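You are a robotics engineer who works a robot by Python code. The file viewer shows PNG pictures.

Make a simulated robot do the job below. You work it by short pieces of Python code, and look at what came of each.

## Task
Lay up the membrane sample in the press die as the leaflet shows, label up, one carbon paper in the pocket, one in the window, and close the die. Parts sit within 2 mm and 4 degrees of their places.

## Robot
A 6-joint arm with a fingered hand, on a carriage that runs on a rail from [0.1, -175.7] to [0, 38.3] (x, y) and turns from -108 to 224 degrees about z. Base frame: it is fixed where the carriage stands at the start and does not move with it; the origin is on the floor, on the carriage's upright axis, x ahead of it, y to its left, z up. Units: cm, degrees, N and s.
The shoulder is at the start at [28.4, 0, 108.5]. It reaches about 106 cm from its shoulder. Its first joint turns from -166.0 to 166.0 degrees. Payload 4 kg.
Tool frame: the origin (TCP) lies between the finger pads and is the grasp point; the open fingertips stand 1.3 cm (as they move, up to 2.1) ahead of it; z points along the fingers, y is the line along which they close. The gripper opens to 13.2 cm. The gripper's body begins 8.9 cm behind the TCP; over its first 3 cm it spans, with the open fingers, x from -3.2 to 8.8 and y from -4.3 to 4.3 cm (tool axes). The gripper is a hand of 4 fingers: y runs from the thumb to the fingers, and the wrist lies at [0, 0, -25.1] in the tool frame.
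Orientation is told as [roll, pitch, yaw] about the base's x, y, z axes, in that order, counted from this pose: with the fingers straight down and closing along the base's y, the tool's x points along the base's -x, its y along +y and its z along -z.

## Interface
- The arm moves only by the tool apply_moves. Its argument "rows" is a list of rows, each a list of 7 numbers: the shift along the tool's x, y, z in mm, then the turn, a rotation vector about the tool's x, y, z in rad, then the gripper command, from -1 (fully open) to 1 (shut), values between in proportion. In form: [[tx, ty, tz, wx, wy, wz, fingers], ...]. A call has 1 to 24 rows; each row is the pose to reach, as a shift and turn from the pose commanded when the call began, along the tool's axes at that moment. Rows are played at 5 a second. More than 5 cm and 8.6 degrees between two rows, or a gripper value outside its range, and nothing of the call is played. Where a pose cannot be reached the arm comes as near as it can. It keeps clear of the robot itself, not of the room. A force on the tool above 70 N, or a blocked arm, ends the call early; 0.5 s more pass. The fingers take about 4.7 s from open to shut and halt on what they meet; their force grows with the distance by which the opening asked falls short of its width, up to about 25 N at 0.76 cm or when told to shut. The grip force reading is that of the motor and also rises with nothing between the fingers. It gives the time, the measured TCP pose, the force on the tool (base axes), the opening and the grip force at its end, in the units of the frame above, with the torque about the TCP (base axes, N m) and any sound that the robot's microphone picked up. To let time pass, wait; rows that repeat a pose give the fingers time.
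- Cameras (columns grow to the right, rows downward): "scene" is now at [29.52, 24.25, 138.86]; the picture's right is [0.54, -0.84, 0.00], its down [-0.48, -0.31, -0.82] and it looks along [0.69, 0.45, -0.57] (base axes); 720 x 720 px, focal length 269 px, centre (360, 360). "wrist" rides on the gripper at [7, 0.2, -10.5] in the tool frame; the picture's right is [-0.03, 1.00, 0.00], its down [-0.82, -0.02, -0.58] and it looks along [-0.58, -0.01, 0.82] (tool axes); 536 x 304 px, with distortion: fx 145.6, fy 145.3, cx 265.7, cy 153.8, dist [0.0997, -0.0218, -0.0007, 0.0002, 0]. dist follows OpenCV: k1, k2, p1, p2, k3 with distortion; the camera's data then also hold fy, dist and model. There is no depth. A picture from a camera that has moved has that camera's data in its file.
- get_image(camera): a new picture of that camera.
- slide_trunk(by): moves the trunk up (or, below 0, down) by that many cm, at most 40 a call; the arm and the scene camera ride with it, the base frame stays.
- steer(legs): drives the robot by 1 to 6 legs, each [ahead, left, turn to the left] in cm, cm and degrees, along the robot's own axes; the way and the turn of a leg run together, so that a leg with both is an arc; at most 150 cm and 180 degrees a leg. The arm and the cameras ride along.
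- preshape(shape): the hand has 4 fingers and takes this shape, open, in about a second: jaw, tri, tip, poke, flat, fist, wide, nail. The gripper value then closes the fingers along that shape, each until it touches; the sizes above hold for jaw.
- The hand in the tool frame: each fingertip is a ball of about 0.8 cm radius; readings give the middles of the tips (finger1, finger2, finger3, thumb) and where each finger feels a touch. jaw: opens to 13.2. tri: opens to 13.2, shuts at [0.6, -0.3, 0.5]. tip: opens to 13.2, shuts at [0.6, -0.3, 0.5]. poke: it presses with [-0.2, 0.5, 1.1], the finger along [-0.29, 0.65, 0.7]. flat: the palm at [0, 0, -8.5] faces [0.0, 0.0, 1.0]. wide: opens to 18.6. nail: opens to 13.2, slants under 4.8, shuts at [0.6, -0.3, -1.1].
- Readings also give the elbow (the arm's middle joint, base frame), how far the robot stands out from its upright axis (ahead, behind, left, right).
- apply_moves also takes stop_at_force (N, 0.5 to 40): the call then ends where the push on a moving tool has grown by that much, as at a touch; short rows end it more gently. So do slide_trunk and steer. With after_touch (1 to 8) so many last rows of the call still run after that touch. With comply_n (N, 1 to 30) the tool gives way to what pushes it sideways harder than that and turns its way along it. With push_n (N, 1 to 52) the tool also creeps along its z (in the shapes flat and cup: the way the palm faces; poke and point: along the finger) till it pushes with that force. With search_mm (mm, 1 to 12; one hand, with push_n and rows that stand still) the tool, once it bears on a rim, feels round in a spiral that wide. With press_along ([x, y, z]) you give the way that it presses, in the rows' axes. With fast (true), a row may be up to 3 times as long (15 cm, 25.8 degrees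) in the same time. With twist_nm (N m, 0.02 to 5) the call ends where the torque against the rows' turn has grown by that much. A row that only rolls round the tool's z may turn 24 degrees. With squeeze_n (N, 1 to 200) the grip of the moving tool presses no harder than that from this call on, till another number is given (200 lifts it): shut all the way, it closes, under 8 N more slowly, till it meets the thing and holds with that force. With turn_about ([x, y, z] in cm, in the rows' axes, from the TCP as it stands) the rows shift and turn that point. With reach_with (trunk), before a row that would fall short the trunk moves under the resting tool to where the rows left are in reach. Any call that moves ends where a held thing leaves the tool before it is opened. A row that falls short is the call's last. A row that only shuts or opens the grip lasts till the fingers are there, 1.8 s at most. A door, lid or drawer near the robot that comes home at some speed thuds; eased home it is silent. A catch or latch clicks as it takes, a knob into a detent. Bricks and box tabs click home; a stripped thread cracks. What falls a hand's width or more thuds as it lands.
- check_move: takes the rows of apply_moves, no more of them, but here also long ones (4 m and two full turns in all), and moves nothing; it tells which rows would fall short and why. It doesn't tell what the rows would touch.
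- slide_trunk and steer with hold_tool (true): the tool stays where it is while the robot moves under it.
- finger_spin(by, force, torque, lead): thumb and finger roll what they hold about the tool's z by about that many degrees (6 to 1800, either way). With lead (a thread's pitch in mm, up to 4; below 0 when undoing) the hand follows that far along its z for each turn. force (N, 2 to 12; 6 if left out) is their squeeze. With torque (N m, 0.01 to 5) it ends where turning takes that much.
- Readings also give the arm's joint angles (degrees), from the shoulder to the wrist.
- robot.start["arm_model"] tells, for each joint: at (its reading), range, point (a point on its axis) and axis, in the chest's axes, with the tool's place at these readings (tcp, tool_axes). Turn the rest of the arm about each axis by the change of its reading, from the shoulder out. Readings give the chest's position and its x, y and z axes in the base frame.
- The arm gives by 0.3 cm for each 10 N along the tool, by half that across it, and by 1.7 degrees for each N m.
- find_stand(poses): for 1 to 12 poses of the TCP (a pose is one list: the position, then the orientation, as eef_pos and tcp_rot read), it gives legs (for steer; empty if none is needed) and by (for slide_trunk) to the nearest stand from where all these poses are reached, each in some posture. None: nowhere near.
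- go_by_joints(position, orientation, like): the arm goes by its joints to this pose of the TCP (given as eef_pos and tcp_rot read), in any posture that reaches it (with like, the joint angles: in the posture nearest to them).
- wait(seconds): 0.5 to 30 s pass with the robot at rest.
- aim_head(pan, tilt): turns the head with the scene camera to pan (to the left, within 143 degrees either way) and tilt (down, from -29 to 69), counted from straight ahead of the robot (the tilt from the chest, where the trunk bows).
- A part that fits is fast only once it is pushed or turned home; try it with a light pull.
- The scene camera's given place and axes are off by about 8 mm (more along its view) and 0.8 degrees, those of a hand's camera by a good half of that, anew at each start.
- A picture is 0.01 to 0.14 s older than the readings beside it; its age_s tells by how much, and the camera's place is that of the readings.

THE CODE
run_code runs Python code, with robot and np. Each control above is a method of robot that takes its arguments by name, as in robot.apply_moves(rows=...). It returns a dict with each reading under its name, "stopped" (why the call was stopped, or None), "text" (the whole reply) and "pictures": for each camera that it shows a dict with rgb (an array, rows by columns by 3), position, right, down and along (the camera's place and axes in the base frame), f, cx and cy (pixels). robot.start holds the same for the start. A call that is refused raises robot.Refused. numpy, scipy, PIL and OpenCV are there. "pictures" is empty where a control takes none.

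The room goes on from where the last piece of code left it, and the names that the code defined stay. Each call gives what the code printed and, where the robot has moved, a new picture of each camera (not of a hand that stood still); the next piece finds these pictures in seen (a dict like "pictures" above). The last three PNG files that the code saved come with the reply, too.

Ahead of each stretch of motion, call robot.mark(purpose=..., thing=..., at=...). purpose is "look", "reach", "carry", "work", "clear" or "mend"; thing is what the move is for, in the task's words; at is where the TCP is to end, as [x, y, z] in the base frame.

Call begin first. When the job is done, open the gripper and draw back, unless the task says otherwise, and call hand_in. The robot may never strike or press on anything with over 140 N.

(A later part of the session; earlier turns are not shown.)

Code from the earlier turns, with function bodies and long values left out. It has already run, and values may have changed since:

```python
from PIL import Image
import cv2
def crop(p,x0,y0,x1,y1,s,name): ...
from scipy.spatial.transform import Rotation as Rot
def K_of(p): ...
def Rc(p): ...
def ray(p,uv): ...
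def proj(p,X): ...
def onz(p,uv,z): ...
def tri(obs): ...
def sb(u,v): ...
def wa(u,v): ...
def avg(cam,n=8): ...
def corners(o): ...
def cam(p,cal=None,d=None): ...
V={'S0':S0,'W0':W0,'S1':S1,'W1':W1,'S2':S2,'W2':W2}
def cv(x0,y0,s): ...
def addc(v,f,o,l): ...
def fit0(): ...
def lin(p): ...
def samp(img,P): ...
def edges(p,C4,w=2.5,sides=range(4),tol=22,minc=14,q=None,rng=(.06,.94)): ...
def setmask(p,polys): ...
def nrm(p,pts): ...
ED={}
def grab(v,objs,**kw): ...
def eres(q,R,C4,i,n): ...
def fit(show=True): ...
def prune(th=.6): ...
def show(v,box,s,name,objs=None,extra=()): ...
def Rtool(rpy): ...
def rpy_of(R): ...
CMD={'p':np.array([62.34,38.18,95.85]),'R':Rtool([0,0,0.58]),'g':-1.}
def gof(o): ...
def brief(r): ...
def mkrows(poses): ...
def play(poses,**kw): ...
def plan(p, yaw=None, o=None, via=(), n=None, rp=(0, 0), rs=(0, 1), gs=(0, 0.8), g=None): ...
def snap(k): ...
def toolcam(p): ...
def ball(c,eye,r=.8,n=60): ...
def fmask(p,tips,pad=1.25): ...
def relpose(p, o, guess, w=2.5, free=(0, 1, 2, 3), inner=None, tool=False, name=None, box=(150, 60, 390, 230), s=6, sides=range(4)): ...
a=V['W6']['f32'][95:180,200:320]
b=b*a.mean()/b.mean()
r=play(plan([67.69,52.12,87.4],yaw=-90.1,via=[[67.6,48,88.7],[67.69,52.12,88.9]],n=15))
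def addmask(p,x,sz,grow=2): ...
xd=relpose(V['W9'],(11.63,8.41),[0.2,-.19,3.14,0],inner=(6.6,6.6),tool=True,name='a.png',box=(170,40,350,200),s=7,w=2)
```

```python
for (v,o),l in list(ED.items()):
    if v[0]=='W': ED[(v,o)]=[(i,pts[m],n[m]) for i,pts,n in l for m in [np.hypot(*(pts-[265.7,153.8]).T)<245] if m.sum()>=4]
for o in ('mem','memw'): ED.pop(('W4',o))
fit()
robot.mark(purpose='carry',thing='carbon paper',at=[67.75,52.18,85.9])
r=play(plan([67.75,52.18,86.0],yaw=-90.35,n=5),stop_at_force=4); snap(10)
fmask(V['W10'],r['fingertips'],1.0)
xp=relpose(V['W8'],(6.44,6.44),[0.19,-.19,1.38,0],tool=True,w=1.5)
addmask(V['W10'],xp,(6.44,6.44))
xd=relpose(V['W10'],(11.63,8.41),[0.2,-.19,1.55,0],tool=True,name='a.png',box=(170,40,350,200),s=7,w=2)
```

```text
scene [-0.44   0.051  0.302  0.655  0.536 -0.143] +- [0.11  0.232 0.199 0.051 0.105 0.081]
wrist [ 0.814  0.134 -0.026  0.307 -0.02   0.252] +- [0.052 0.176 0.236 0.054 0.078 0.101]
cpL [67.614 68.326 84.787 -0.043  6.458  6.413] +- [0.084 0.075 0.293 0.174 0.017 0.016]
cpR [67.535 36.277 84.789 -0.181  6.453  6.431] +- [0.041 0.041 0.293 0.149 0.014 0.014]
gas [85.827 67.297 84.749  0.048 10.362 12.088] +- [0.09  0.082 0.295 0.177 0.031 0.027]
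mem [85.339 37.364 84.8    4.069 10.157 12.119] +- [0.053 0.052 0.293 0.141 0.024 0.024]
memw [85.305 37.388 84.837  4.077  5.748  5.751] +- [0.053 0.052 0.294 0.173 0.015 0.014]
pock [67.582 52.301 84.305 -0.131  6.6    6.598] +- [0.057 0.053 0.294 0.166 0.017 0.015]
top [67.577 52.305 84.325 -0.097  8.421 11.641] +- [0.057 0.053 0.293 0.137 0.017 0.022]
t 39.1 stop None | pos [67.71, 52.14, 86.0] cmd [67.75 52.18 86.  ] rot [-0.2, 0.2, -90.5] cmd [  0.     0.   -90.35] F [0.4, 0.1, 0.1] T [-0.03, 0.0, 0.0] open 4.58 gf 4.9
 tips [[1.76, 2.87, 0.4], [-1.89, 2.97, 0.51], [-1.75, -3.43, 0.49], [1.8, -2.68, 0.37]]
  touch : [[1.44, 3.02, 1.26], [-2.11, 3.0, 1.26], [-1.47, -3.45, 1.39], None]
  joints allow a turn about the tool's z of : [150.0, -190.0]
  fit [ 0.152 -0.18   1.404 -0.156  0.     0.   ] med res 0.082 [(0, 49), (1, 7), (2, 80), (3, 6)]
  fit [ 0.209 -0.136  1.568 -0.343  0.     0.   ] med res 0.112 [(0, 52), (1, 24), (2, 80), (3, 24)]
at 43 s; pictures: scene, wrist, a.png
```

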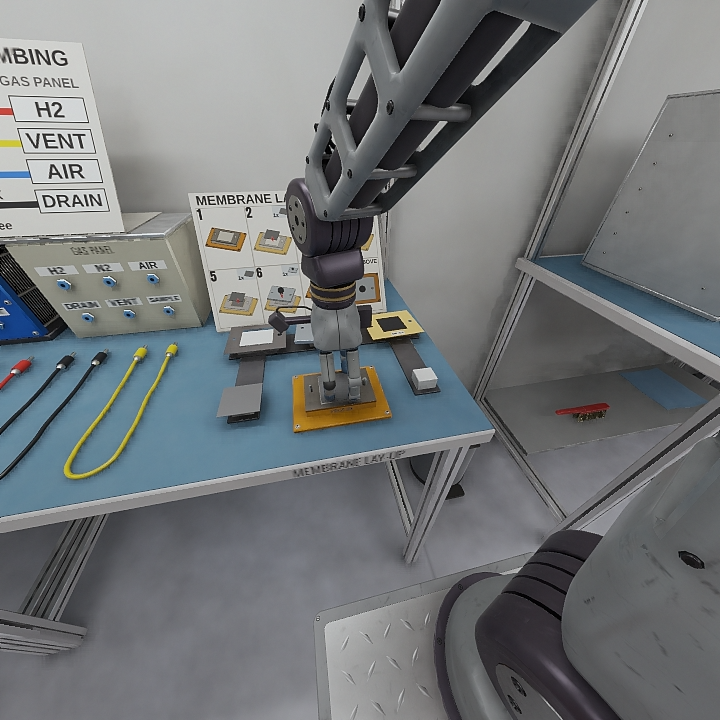

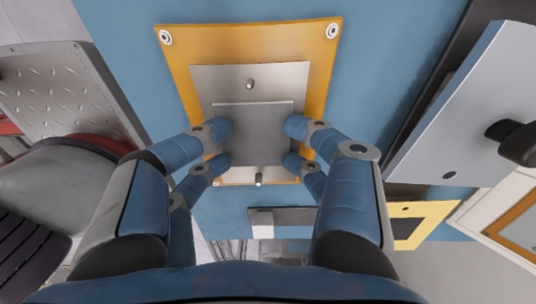

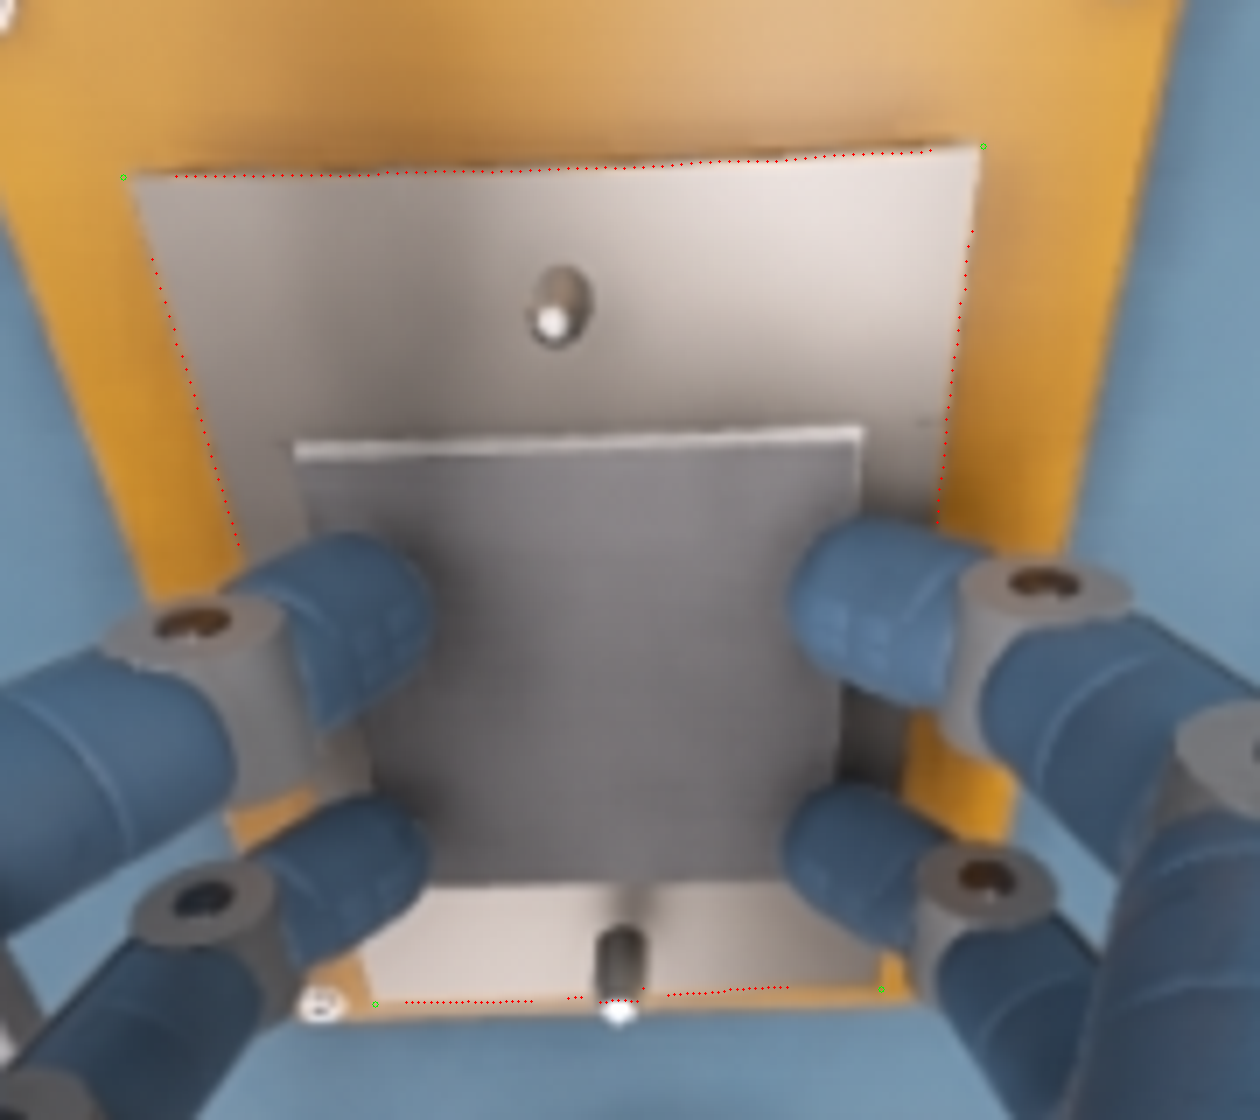

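```python
robot.mark(purpose='carry',thing='carbon paper',at=[67.72,52.23,85.8])
r=play(plan([67.72,52.23,85.8],yaw=-90.25,n=3),stop_at_force=3); snap(11)
fmask(V['W11'],r['fingertips'],1.0)
xp=relpose(V['W11'],(6.44,6.44),xp,tool=True,w=1.2)
addmask(V['W11'],xp,(6.44,6.44))
xd=relpose(V['W11'],(11.63,8.41),[0.15,-.1,1.4,0],tool=True,name='a.png',box=(170,40,350,200),s=7,w=2)
```

```text
t 44.0 stop None | pos [67.82, 52.17, 85.63] cmd [67.72 52.23 85.8 ] rot [-0.2, 0.2, -90.5] cmd [  0.     0.   -90.25] F [-0.6, 0.4, 0.6] T [-0.02, 0.05, 0.01] open 4.58 gf 5.3
 tips [[1.76, 2.87, 0.4], [-1.89, 2.97, 0.51], [-1.75, -3.43, 0.49], [1.8, -2.68, 0.37]]
  touch : [[1.56, 3.03, 1.3], [-2.14, 3.05, 1.34], [-1.47, -3.36, 1.37], None]
  joints allow a turn about the tool's z of : [150.0, -190.0]
  fit [ 0.048 -0.227  1.622 -0.222  0.     0.   ] med res 0.196 [(0, 47), (2, 49), (3, 5)]
  fit [ 0.118 -0.154  1.308 -0.416  0.     0.   ] med res 0.116 [(0, 38), (1, 24), (2, 80), (3, 23)]
at 48 s; pictures: scene, wrist, a.png
```

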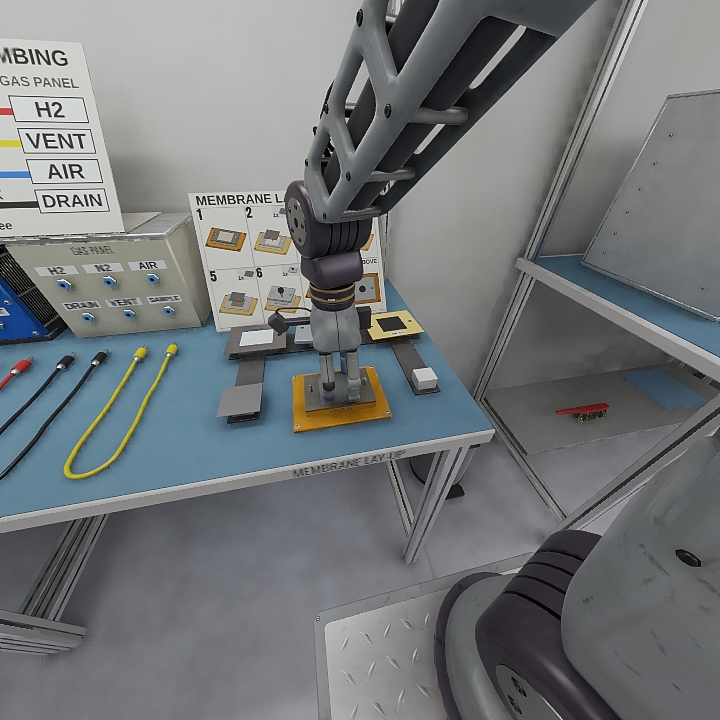

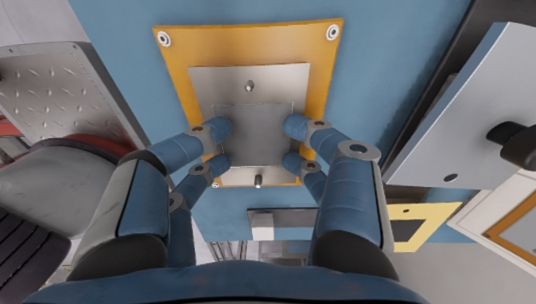

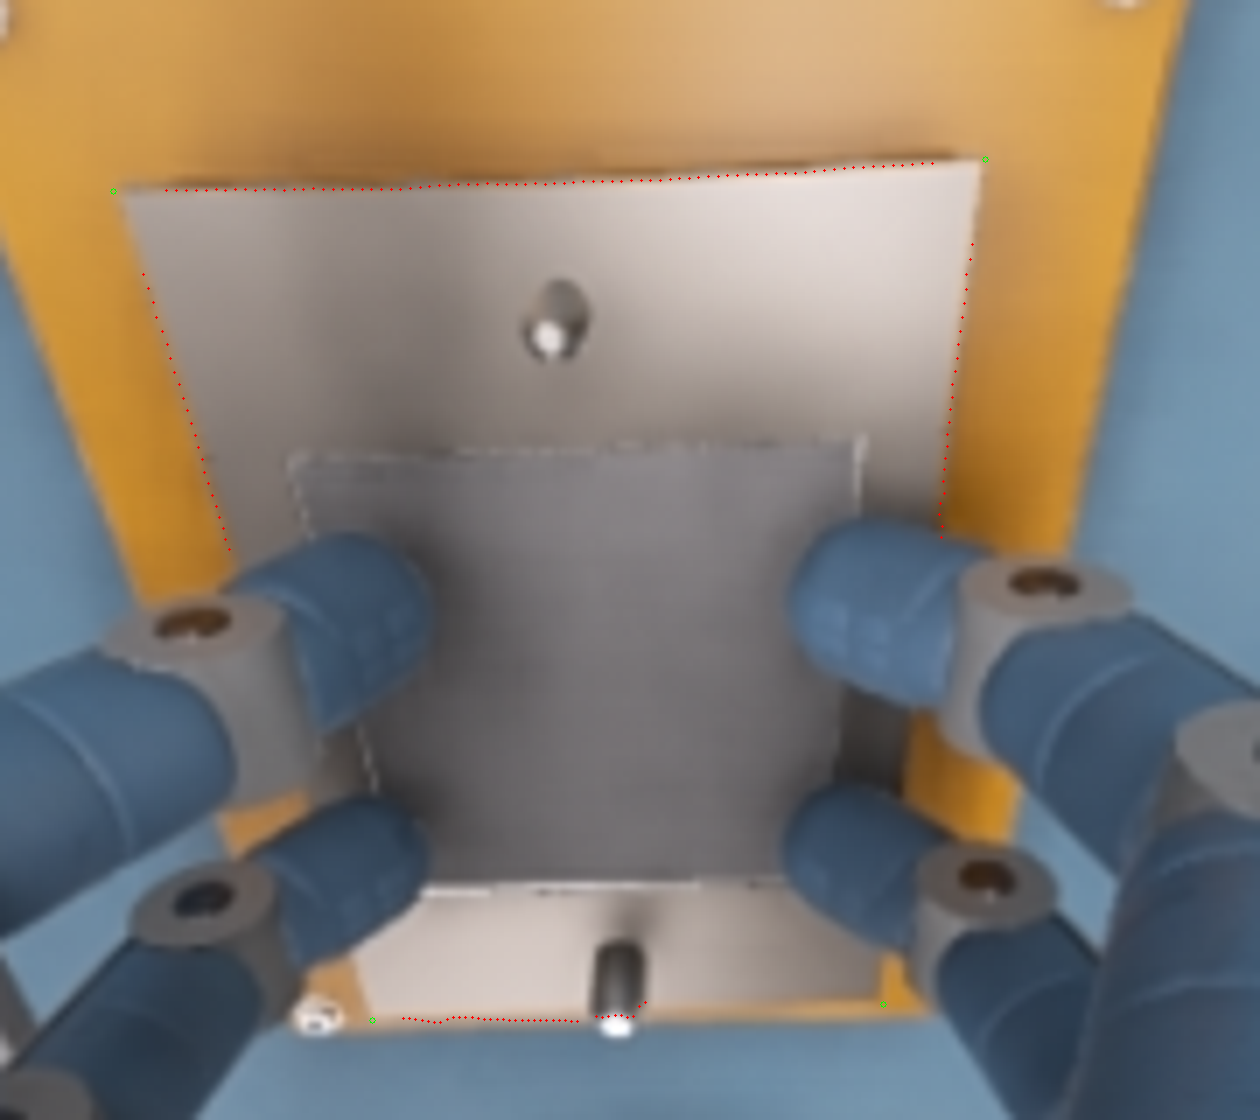

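```python
robot.mark(purpose='clear',thing='carbon paper',at=[67.72,52.23,88.8])
p0=CMD['p'].copy(); R_=CMD['R']
ps=[(p0+[0,0,dz],R_,gof(o)) for dz,o in ((0,4.7),(0,5.1),(.05,5.5),(.15,6.0),(.6,6.5),(1.4,7.0),(2.3,7.5),(3.0,8.0))]
r=play(ps); snap(12)
fmask(V['W12'],r['fingertips'],1.1)
xd=relpose(V['W12'],(11.63,8.41),[0.15,-.1,4.35,0],tool=True,w=2)
crop(V['W12'],190,50,330,190,8,'a.png'); crop(V['S12'],295,355,395,425,12,'b.png')
```

```text
t 50.5 stop None | pos [67.68, 52.11, 88.83] cmd [67.72 52.23 88.8 ] rot [-0.2, 0.2, -90.5] cmd [  0.     0.   -90.25] F [-0.2, -0.4, 0.0] T [0.0, -0.01, 0.01] open 7.7 gf 0.1
 tips [[1.81, 4.68, 0.5], [-1.75, 4.71, 0.5], [-1.81, -4.68, 0.46], [1.74, -4.7, 0.45]]
  joints allow a turn about the tool's z of : [150.0, -190.0]
  fit [ 0.297 -0.175  4.294 -0.337  0.     0.   ] med res 0.101 [(0, 63), (1, 80), (2, 80), (3, 80)]
at 51 s; pictures: scene, wrist, a.png, b.png
```

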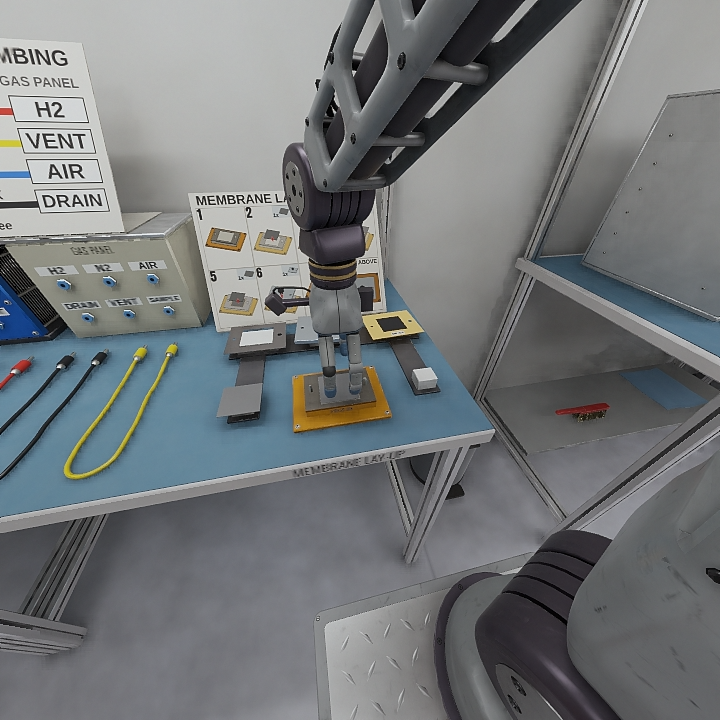

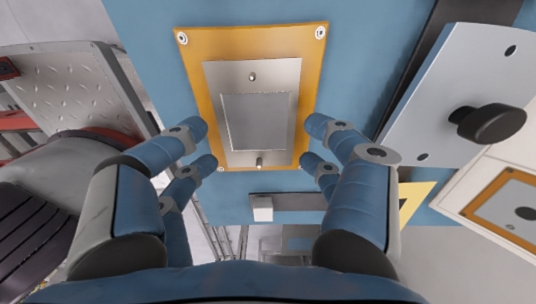

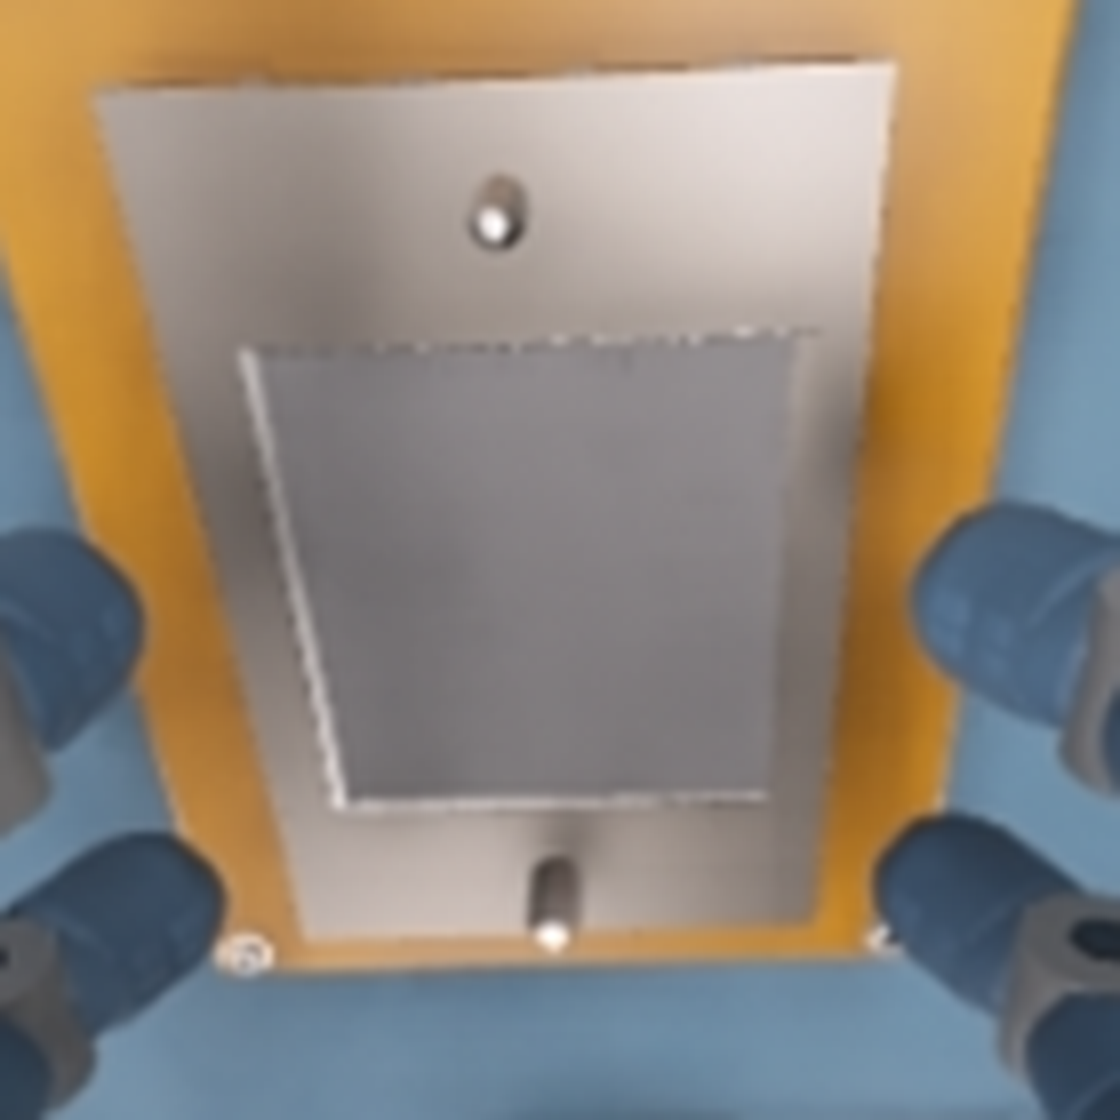

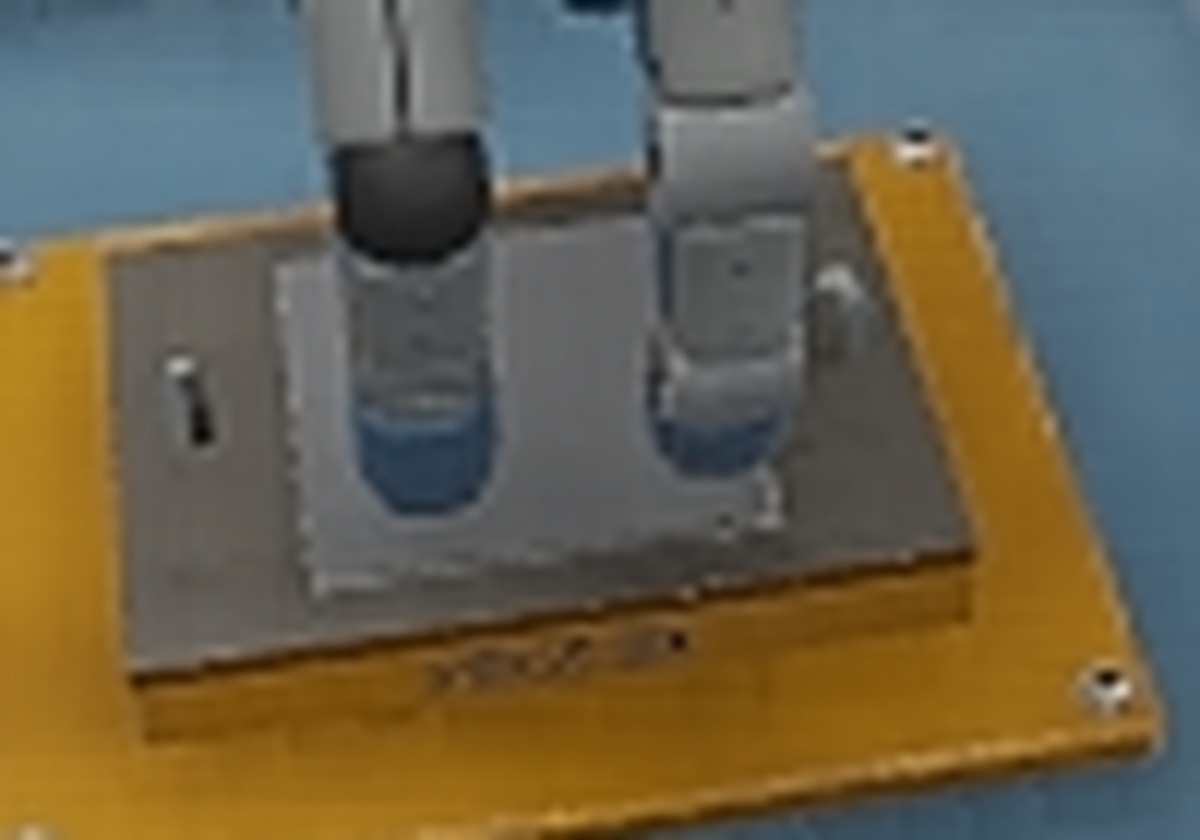

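```python
def ortho(p,x,hx,hy,res=.01,tool=True,dz=0):
    q=cam(toolcam(p)) if tool else cam(p); x=np.r_[x,np.zeros(6-len(x))]
    a=np.arange(-hx,hx+1e-9,res); b=np.arange(-hy,hy+1e-9,res); A,B=np.meshgrid(a,b,indexing='ij')
    X=x[:3]+np.stack([A,B,0*A+dz],-1).reshape(-1,3)@Rot.from_euler('zxy',x[3:],degrees=True).as_matrix().T
    return a,b,samp(p['f32'],proj(q,X)).reshape(*A.shape,3)
def prof(p,x,lo=2.9,hi=3.7,span=2.8):
    a,b,I=ortho(p,x,6.2,5.4,.05)
    for nm,c,P in (('y',b,I[np.abs(a)<span].mean(0)),('x',a,I[:,(np.abs(b)<span)&(np.abs(b)>.6)].mean(1))):
        for sg in (-1,1):
            m=(c*sg>lo-1e-6)&(c*sg<hi+1e-6); print(nm,c[m][::sg].round(2)); print('  L',P[m].mean(1)[::sg].round(0)); print('  R-B',(P[m][:,0]-P[m][:,2])[::sg].round(1))
prof(V['W12'],xd)
```

```text
y [-2.9  -2.95 -3.   -3.05 -3.1  -3.15 -3.2  -3.25 -3.3  -3.35 -3.4  -3.45 -3.5  -3.55 -3.6  -3.65 -3.7 ]
  L [115. 117. 124. 136. 151. 161. 159. 147. 131. 121. 118. 117. 118. 119. 119. 119. 119.]
  R-B [ 2.7  3.3  4.1  5.1  6.3  7.5  8.8 10.1 11.2 12.2 13.1 13.7 14.1 14.4 14.5 14.6 14.6]
y [2.9  2.95 3.   3.05 3.1  3.15 3.2  3.25 3.3  3.35 3.4  3.45 3.5  3.55 3.6  3.65 3.7 ]
  L [131. 131. 131. 132. 132. 132. 131. 130. 128. 125. 123. 121. 120. 120. 119. 119. 118.]
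  R-B [ 2.3  2.3  2.5  2.7  3.1  3.9  4.9  6.3  8.   9.9 11.6 13.1 14.1 14.8 15.1 15.2 15.1]
x [-2.9  -2.95 -3.   -3.05 -3.1  -3.15 -3.2  -3.25 -3.3  -3.35 -3.4  -3.45 -3.5  -3.55 -3.6  -3.65 -3.7 ]
  L [118. 121. 125. 133. 143. 154. 160. 158. 155. 151. 149. 148. 149. 151. 152. 154. 155.]
  R-B [ 3.3  4.1  4.9  5.9  7.3  8.7 10.1 11.6 13.1 14.3 15.4 16.4 17.  17.4 17.8 18.  18.2]
x [2.9  2.95 3.   3.05 3.1  3.15 3.2  3.25 3.3  3.35 3.4  3.45 3.5  3.55 3.6  3.65 3.7 ]
  L [134. 134. 133. 133. 133. 132. 131. 133. 138. 142. 144. 145. 145. 145. 146. 147. 148.]
  R-B [ 2.2  2.2  2.2  2.4  2.9  3.9  5.5  7.8 10.4 12.9 14.9 16.1 16.9 17.2 17.3 17.3 17.3]
at 51 s; pictures: none, as the robot has not moved
```

```python
Wf=avg('wrist',40); Wf['mask']=V['W12']['mask']
xd6=relpose(Wf,(11.6,8.4),xd,tool=True,w=1.5,free=range(6))
a,b,I=ortho(Wf,xd6,6.3,4.8,.02); Y=I@[.299,.587,.114]
def plot(curves,name,W=1400,H=700):
    im=np.full((H,W,3),255,np.uint8); xs=np.concatenate([c[0] for c in curves]); ys=np.concatenate([c[1] for c in curves])
    fx=lambda x:((x-xs.min())/np.ptp(xs)*(W-80)+50); fy=lambda y:(H-30-(y-ys.min())/np.ptp(ys)*(H-60))
    for g in np.arange(np.ceil(xs.min()*10),xs.max()*10)/10: cv2.line(im,(int(fx(g)),0),(int(fx(g)),H),(220,220,220)); cv2.putText(im,'%.1f'%g,(int(fx(g))-12,H-8),0,.45,(0,0,0))
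    for g in np.arange(np.ceil(ys.min()/10)*10,ys.max(),10): cv2.line(im,(0,int(fy(g))),(W,int(fy(g))),(235,235,235)); cv2.putText(im,'%d'%g,(2,int(fy(g))),0,.45,(0,0,0))
    for (x,y),c in zip(curves,[(255,0,0),(0,0,255),(0,160,0),(200,0,200),(0,0,0),(255,140,0)]): cv2.polylines(im,[np.c_[fx(x),fy(y)].astype(np.int32)],False,c,2)
    Image.fromarray(im).save(name)
P=Y[np.abs(a)<2.9].mean(0); Q=Y[:,(np.abs(b)<2.9)&(np.abs(b)>.7)].mean(1)
plot([(-b[b<-2.6],P[b<-2.6]),(b[b>2.6],P[b>2.6]),(-a[(a<-2.6)&(a>-4)],Q[(a<-2.6)&(a>-4)]),(a[(a>2.6)&(a<4)],Q[(a>2.6)&(a<4)])],'a.png')
Image.fromarray(np.clip((I[::-1]-90)*2.4,0,255).astype(np.uint8)).resize((962,1262),Image.BICUBIC).save('b.png')
```

```text
fit [ 0.312 -0.171  4.257 -0.328  0.098  0.131] med res 0.073 [(0, 63), (1, 80), (2, 80), (3, 80)]
at 51 s; pictures: a.png, b.png
```

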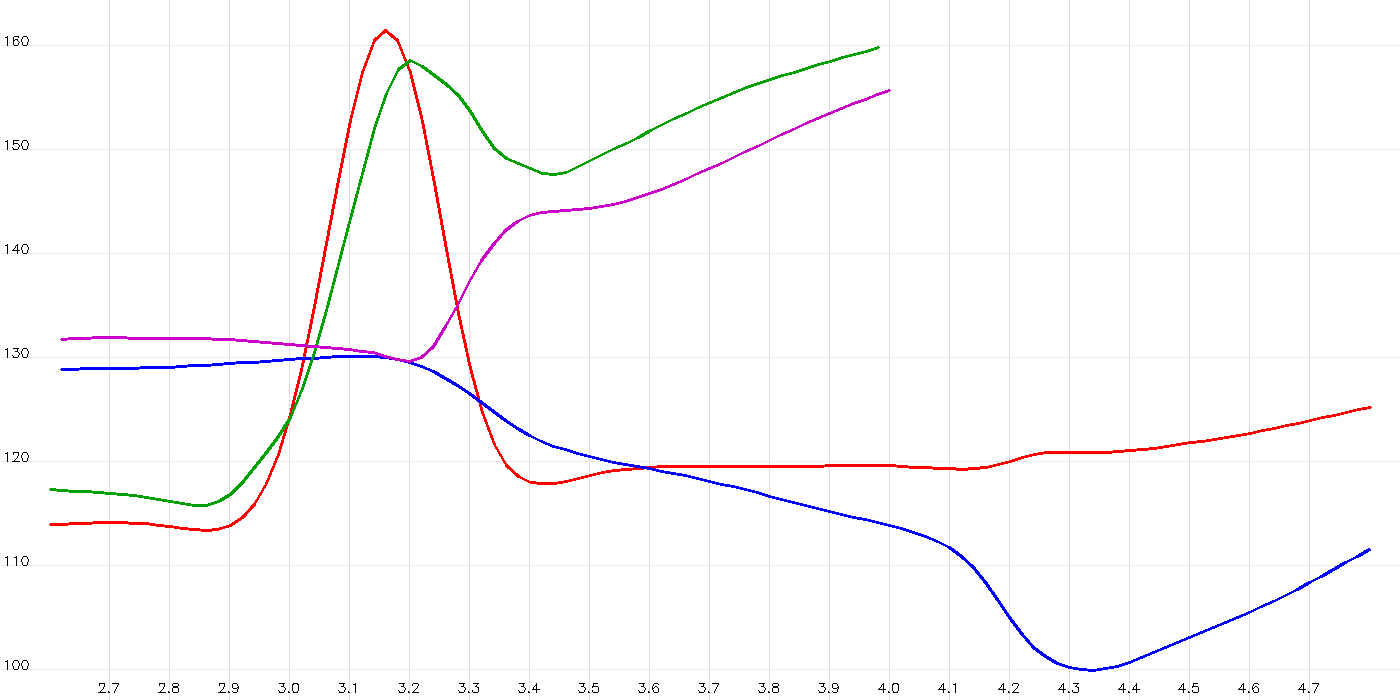

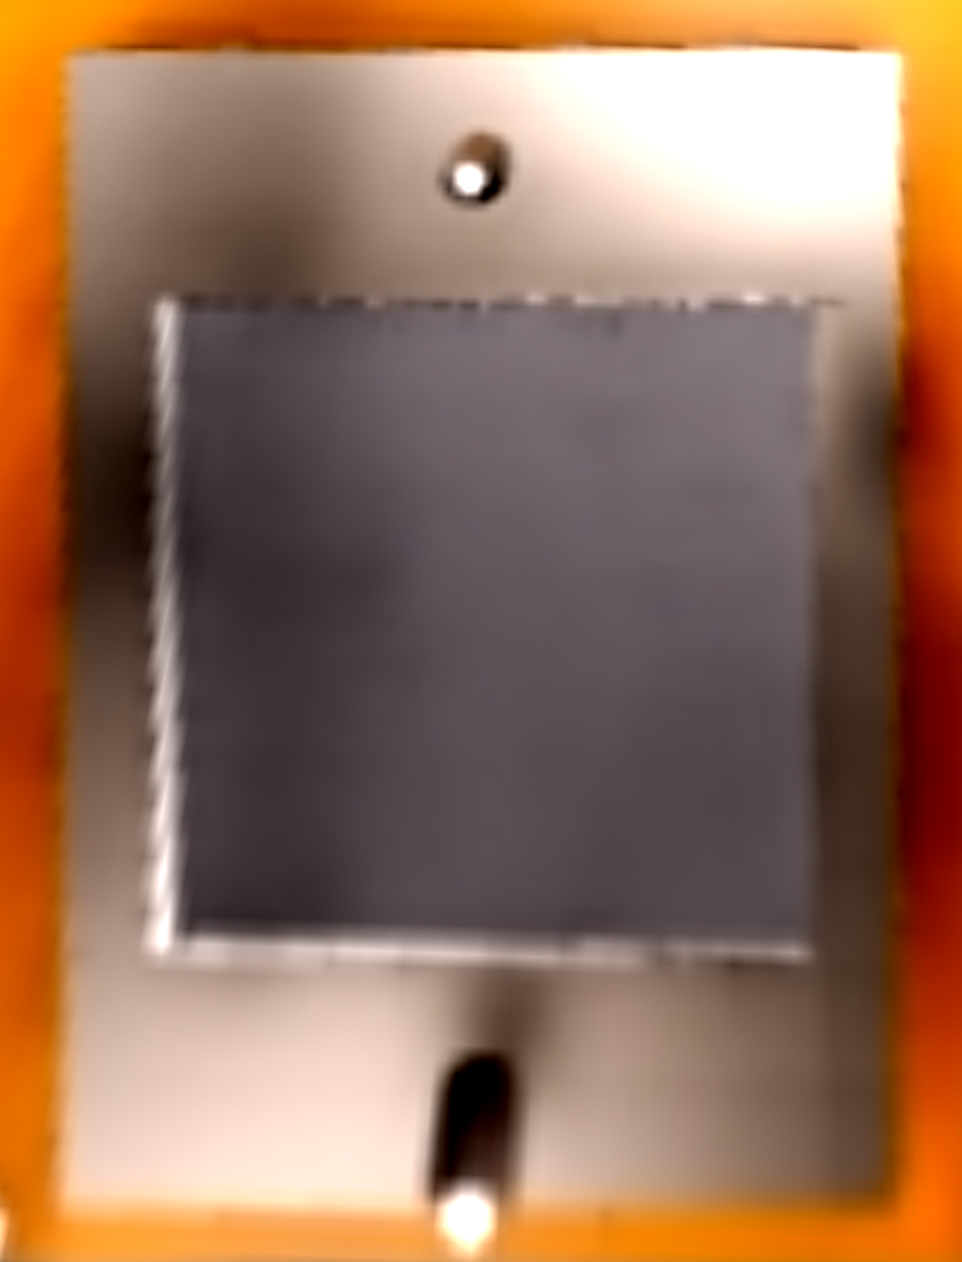

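```python
robot.mark(purpose='mend',thing='carbon paper',at=[67.68,52.35,85.7])
r=play(plan([67.68,52.35,86.3],o=3.4,n=9,gs=(0,.95)))
r=play([(np.array([67.68,52.35,z]),CMD['R'],CMD['g']) for z in (86.15,86.0,85.9,85.82,85.75,85.68,85.62)],stop_at_force=2); snap(13)
fmask(V['W13'],r['fingertips'],1.1)
xd=relpose(V['W13'],(11.6,8.4),[0.0,-.12,1.3,0],tool=True,w=2,name='a.png',box=(170,40,350,200),s=7)
```

```text
t 53.1 stop None | pos [67.52, 52.15, 86.23] cmd [67.68 52.35 86.3 ] rot [-0.2, 0.2, -90.5] cmd [  0.     0.   -90.25] F [0.0, 0.2, -0.3] T [-0.01, -0.01, 0.01] open 3.39 gf 0.1
 tips [[1.78, 2.43, 0.54], [-1.77, 2.55, 0.46], [-1.79, -2.52, 0.54], [1.84, -2.55, 0.55]]
  joints allow a turn about the tool's z of : [150.0, -190.0]
t 54.5 stop stopped in row 4: the force on the tool changed by as much as was asked; the commanded pose now lies on the row's line, as far along as the tool got | pos [67.61, 52.35, 85.83] cmd [67.68 52.35 85.62] rot [-0.2, 0.2, -90.5] cmd [  0.     0.   -90.25] F [0.5, 0.1, 0.3] T [0.02, 0.0, 0.0] open 3.38 gf 0.1
 tips [[1.82, 2.57, 0.56], [-1.77, 2.55, 0.46], [-1.79, -2.52, 0.54], [1.84, -2.55, 0.55]]
  touch : [None, [-1.85, 2.38, 1.5], None, None]
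  joints allow a turn about the tool's z of : [150.0, -190.0]
  stopped in row 4 : the force on the tool changed by as much as was asked; the commanded pose now lies on the row's line, as far along as the tool got
  fit [ 0.065 -0.046  1.48  -0.412  0.     0.   ] med res 0.106 [(0, 31), (1, 23), (2, 80), (3, 22)]
at 55 s; pictures: scene, wrist, a.png
```

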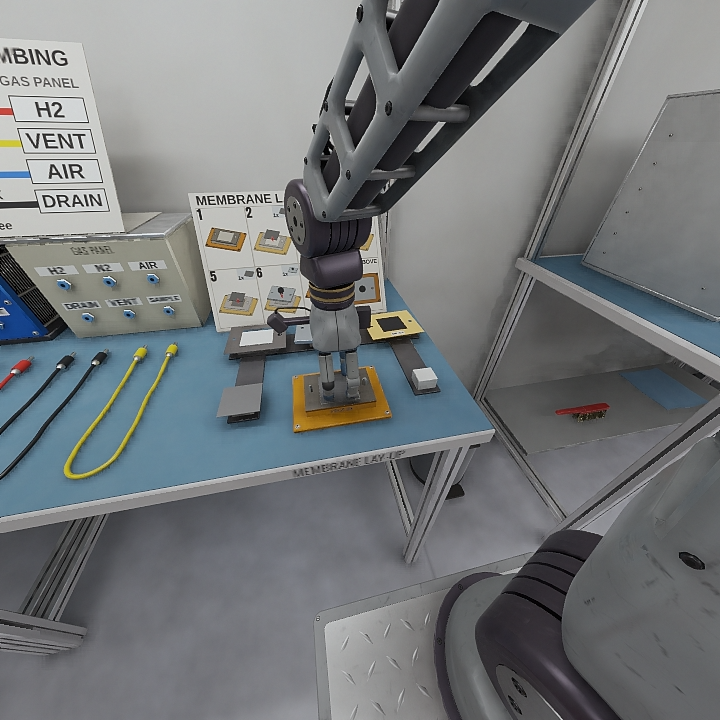

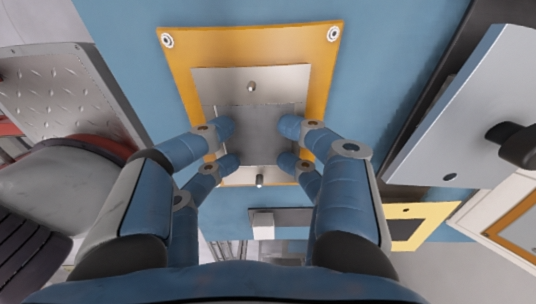

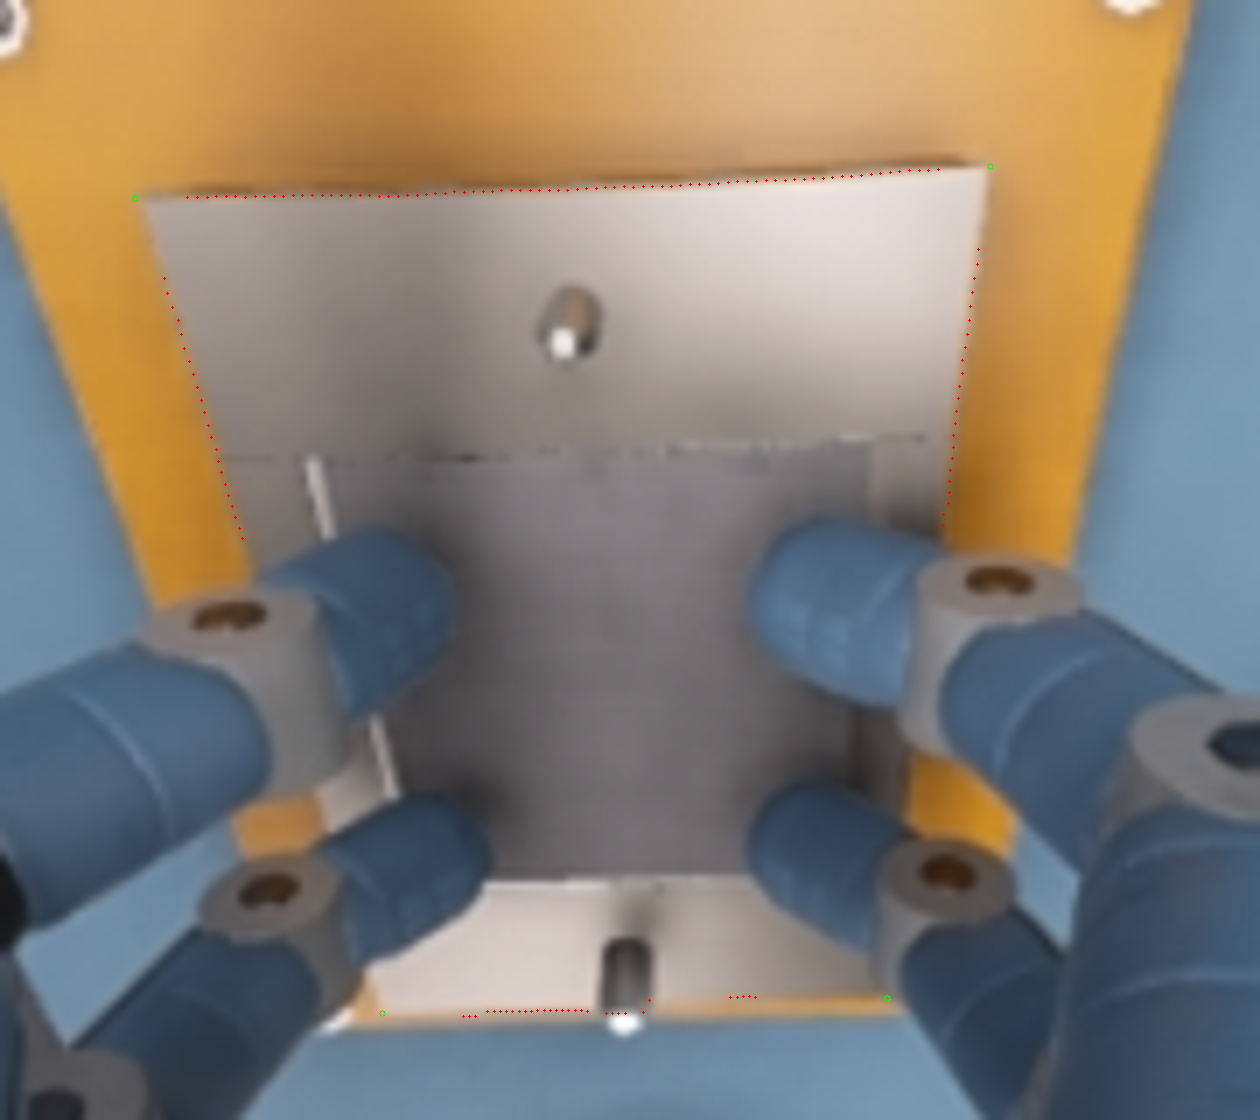

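```python
CMD['p']=np.array([67.68,52.35,85.88])
robot.mark(purpose='mend',thing='carbon paper',at=[67.55,52.27,85.79])
p0=CMD['p'].copy()
r=play([(p0+d,CMD['R'],CMD['g']) for d in ([0,0,-.09],[-.04,-.02,-.09],[-.09,-.05,-.09],[-.13,-.08,-.09])]); snap(14)
fmask(V['W14'],r['fingertips'],1.1)
xd=relpose(V['W14'],(11.6,8.4),xd,tool=True,w=2,name='a.png',box=(170,40,350,200),s=7)
```

```text
t 55.5 stop None | pos [67.64, 52.24, 85.77] cmd [67.55 52.27 85.79] rot [-0.1, 0.2, -90.5] cmd [  0.     0.   -90.25] F [0.6, 0.2, 2.9] T [-0.04, -0.07, 0.03] open 3.38 gf 0.0
 tips [[1.82, 2.57, 0.56], [-1.77, 2.55, 0.46], [-1.79, -2.52, 0.54], [1.84, -2.55, 0.55]]
  touch : [None, [-1.93, 2.41, 1.37], None, None]
  joints allow a turn about the tool's z of : [150.0, -190.0]
  fit [ 0.099 -0.06   1.427 -0.361  0.     0.   ] med res 0.103 [(0, 28), (1, 23), (2, 80), (3, 22)]
at 56 s; pictures: scene, wrist, a.png
```

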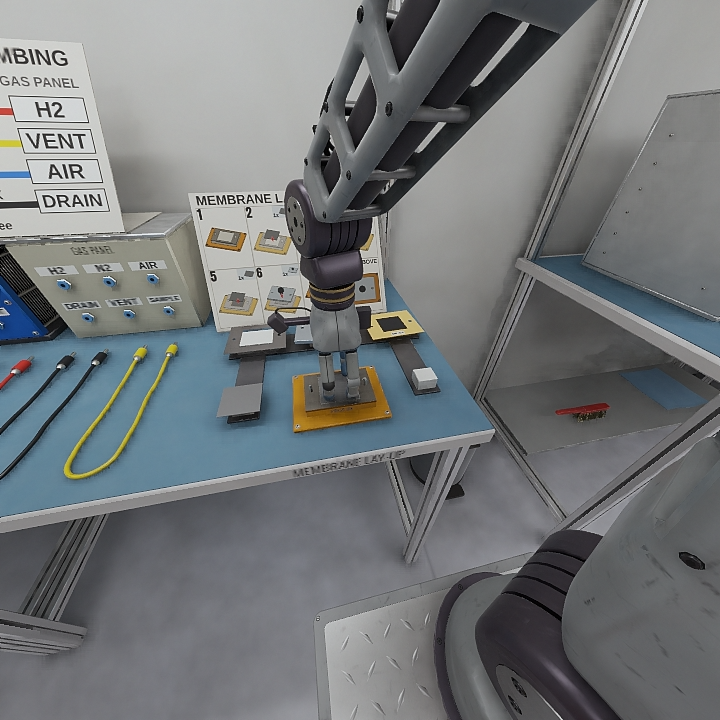

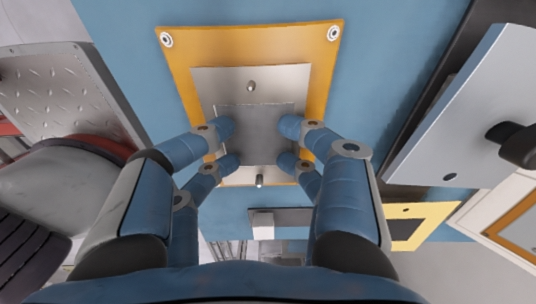

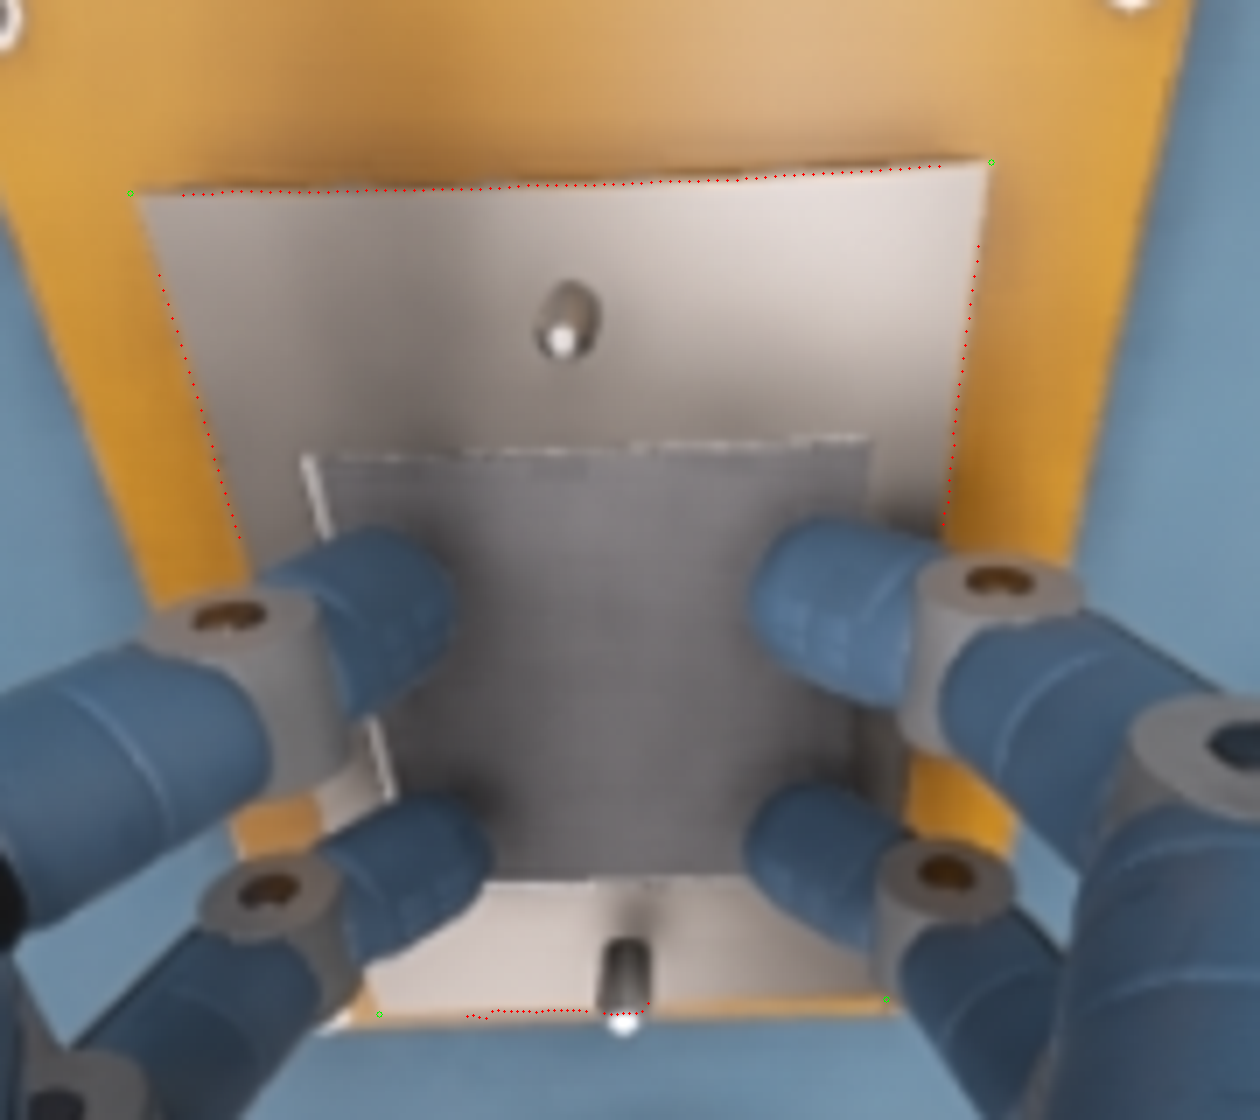

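```python
robot.mark(purpose='mend',thing='carbon paper',at=[67.41,52.26,85.79])
p0=CMD['p'].copy()
r=play([(p0+d,CMD['R'],CMD['g']) for d in ([-.05,0,0],[-.10,-.005,0],[-.14,-.01,0])]); snap(15)
fmask(V['W15'],r['fingertips'],1.1)
xd=relpose(V['W15'],(11.6,8.4),xd,tool=True,w=2,name='a.png',box=(170,40,350,200),s=7)
```

```text
t 56.5 stop None | pos [67.37, 52.25, 85.83] cmd [67.41 52.26 85.79] rot [-0.2, 0.2, -90.5] cmd [  0.     0.   -90.25] F [-0.7, 0.5, 1.1] T [-0.02, -0.01, 0.04] open 3.45 gf 0.2
 tips [[1.82, 2.57, 0.56], [-1.77, 2.55, 0.46], [-1.79, -2.52, 0.54], [1.84, -2.55, 0.55]]
  joints allow a turn about the tool's z of : [150.0, -190.0]
  fit [-0.086 17.55   1.07   4.799  0.     0.   ] med res 0.06 [(0, 27), (1, 5), (2, 5), (3, 25)]
at 57 s; pictures: scene, wrist, a.png
```

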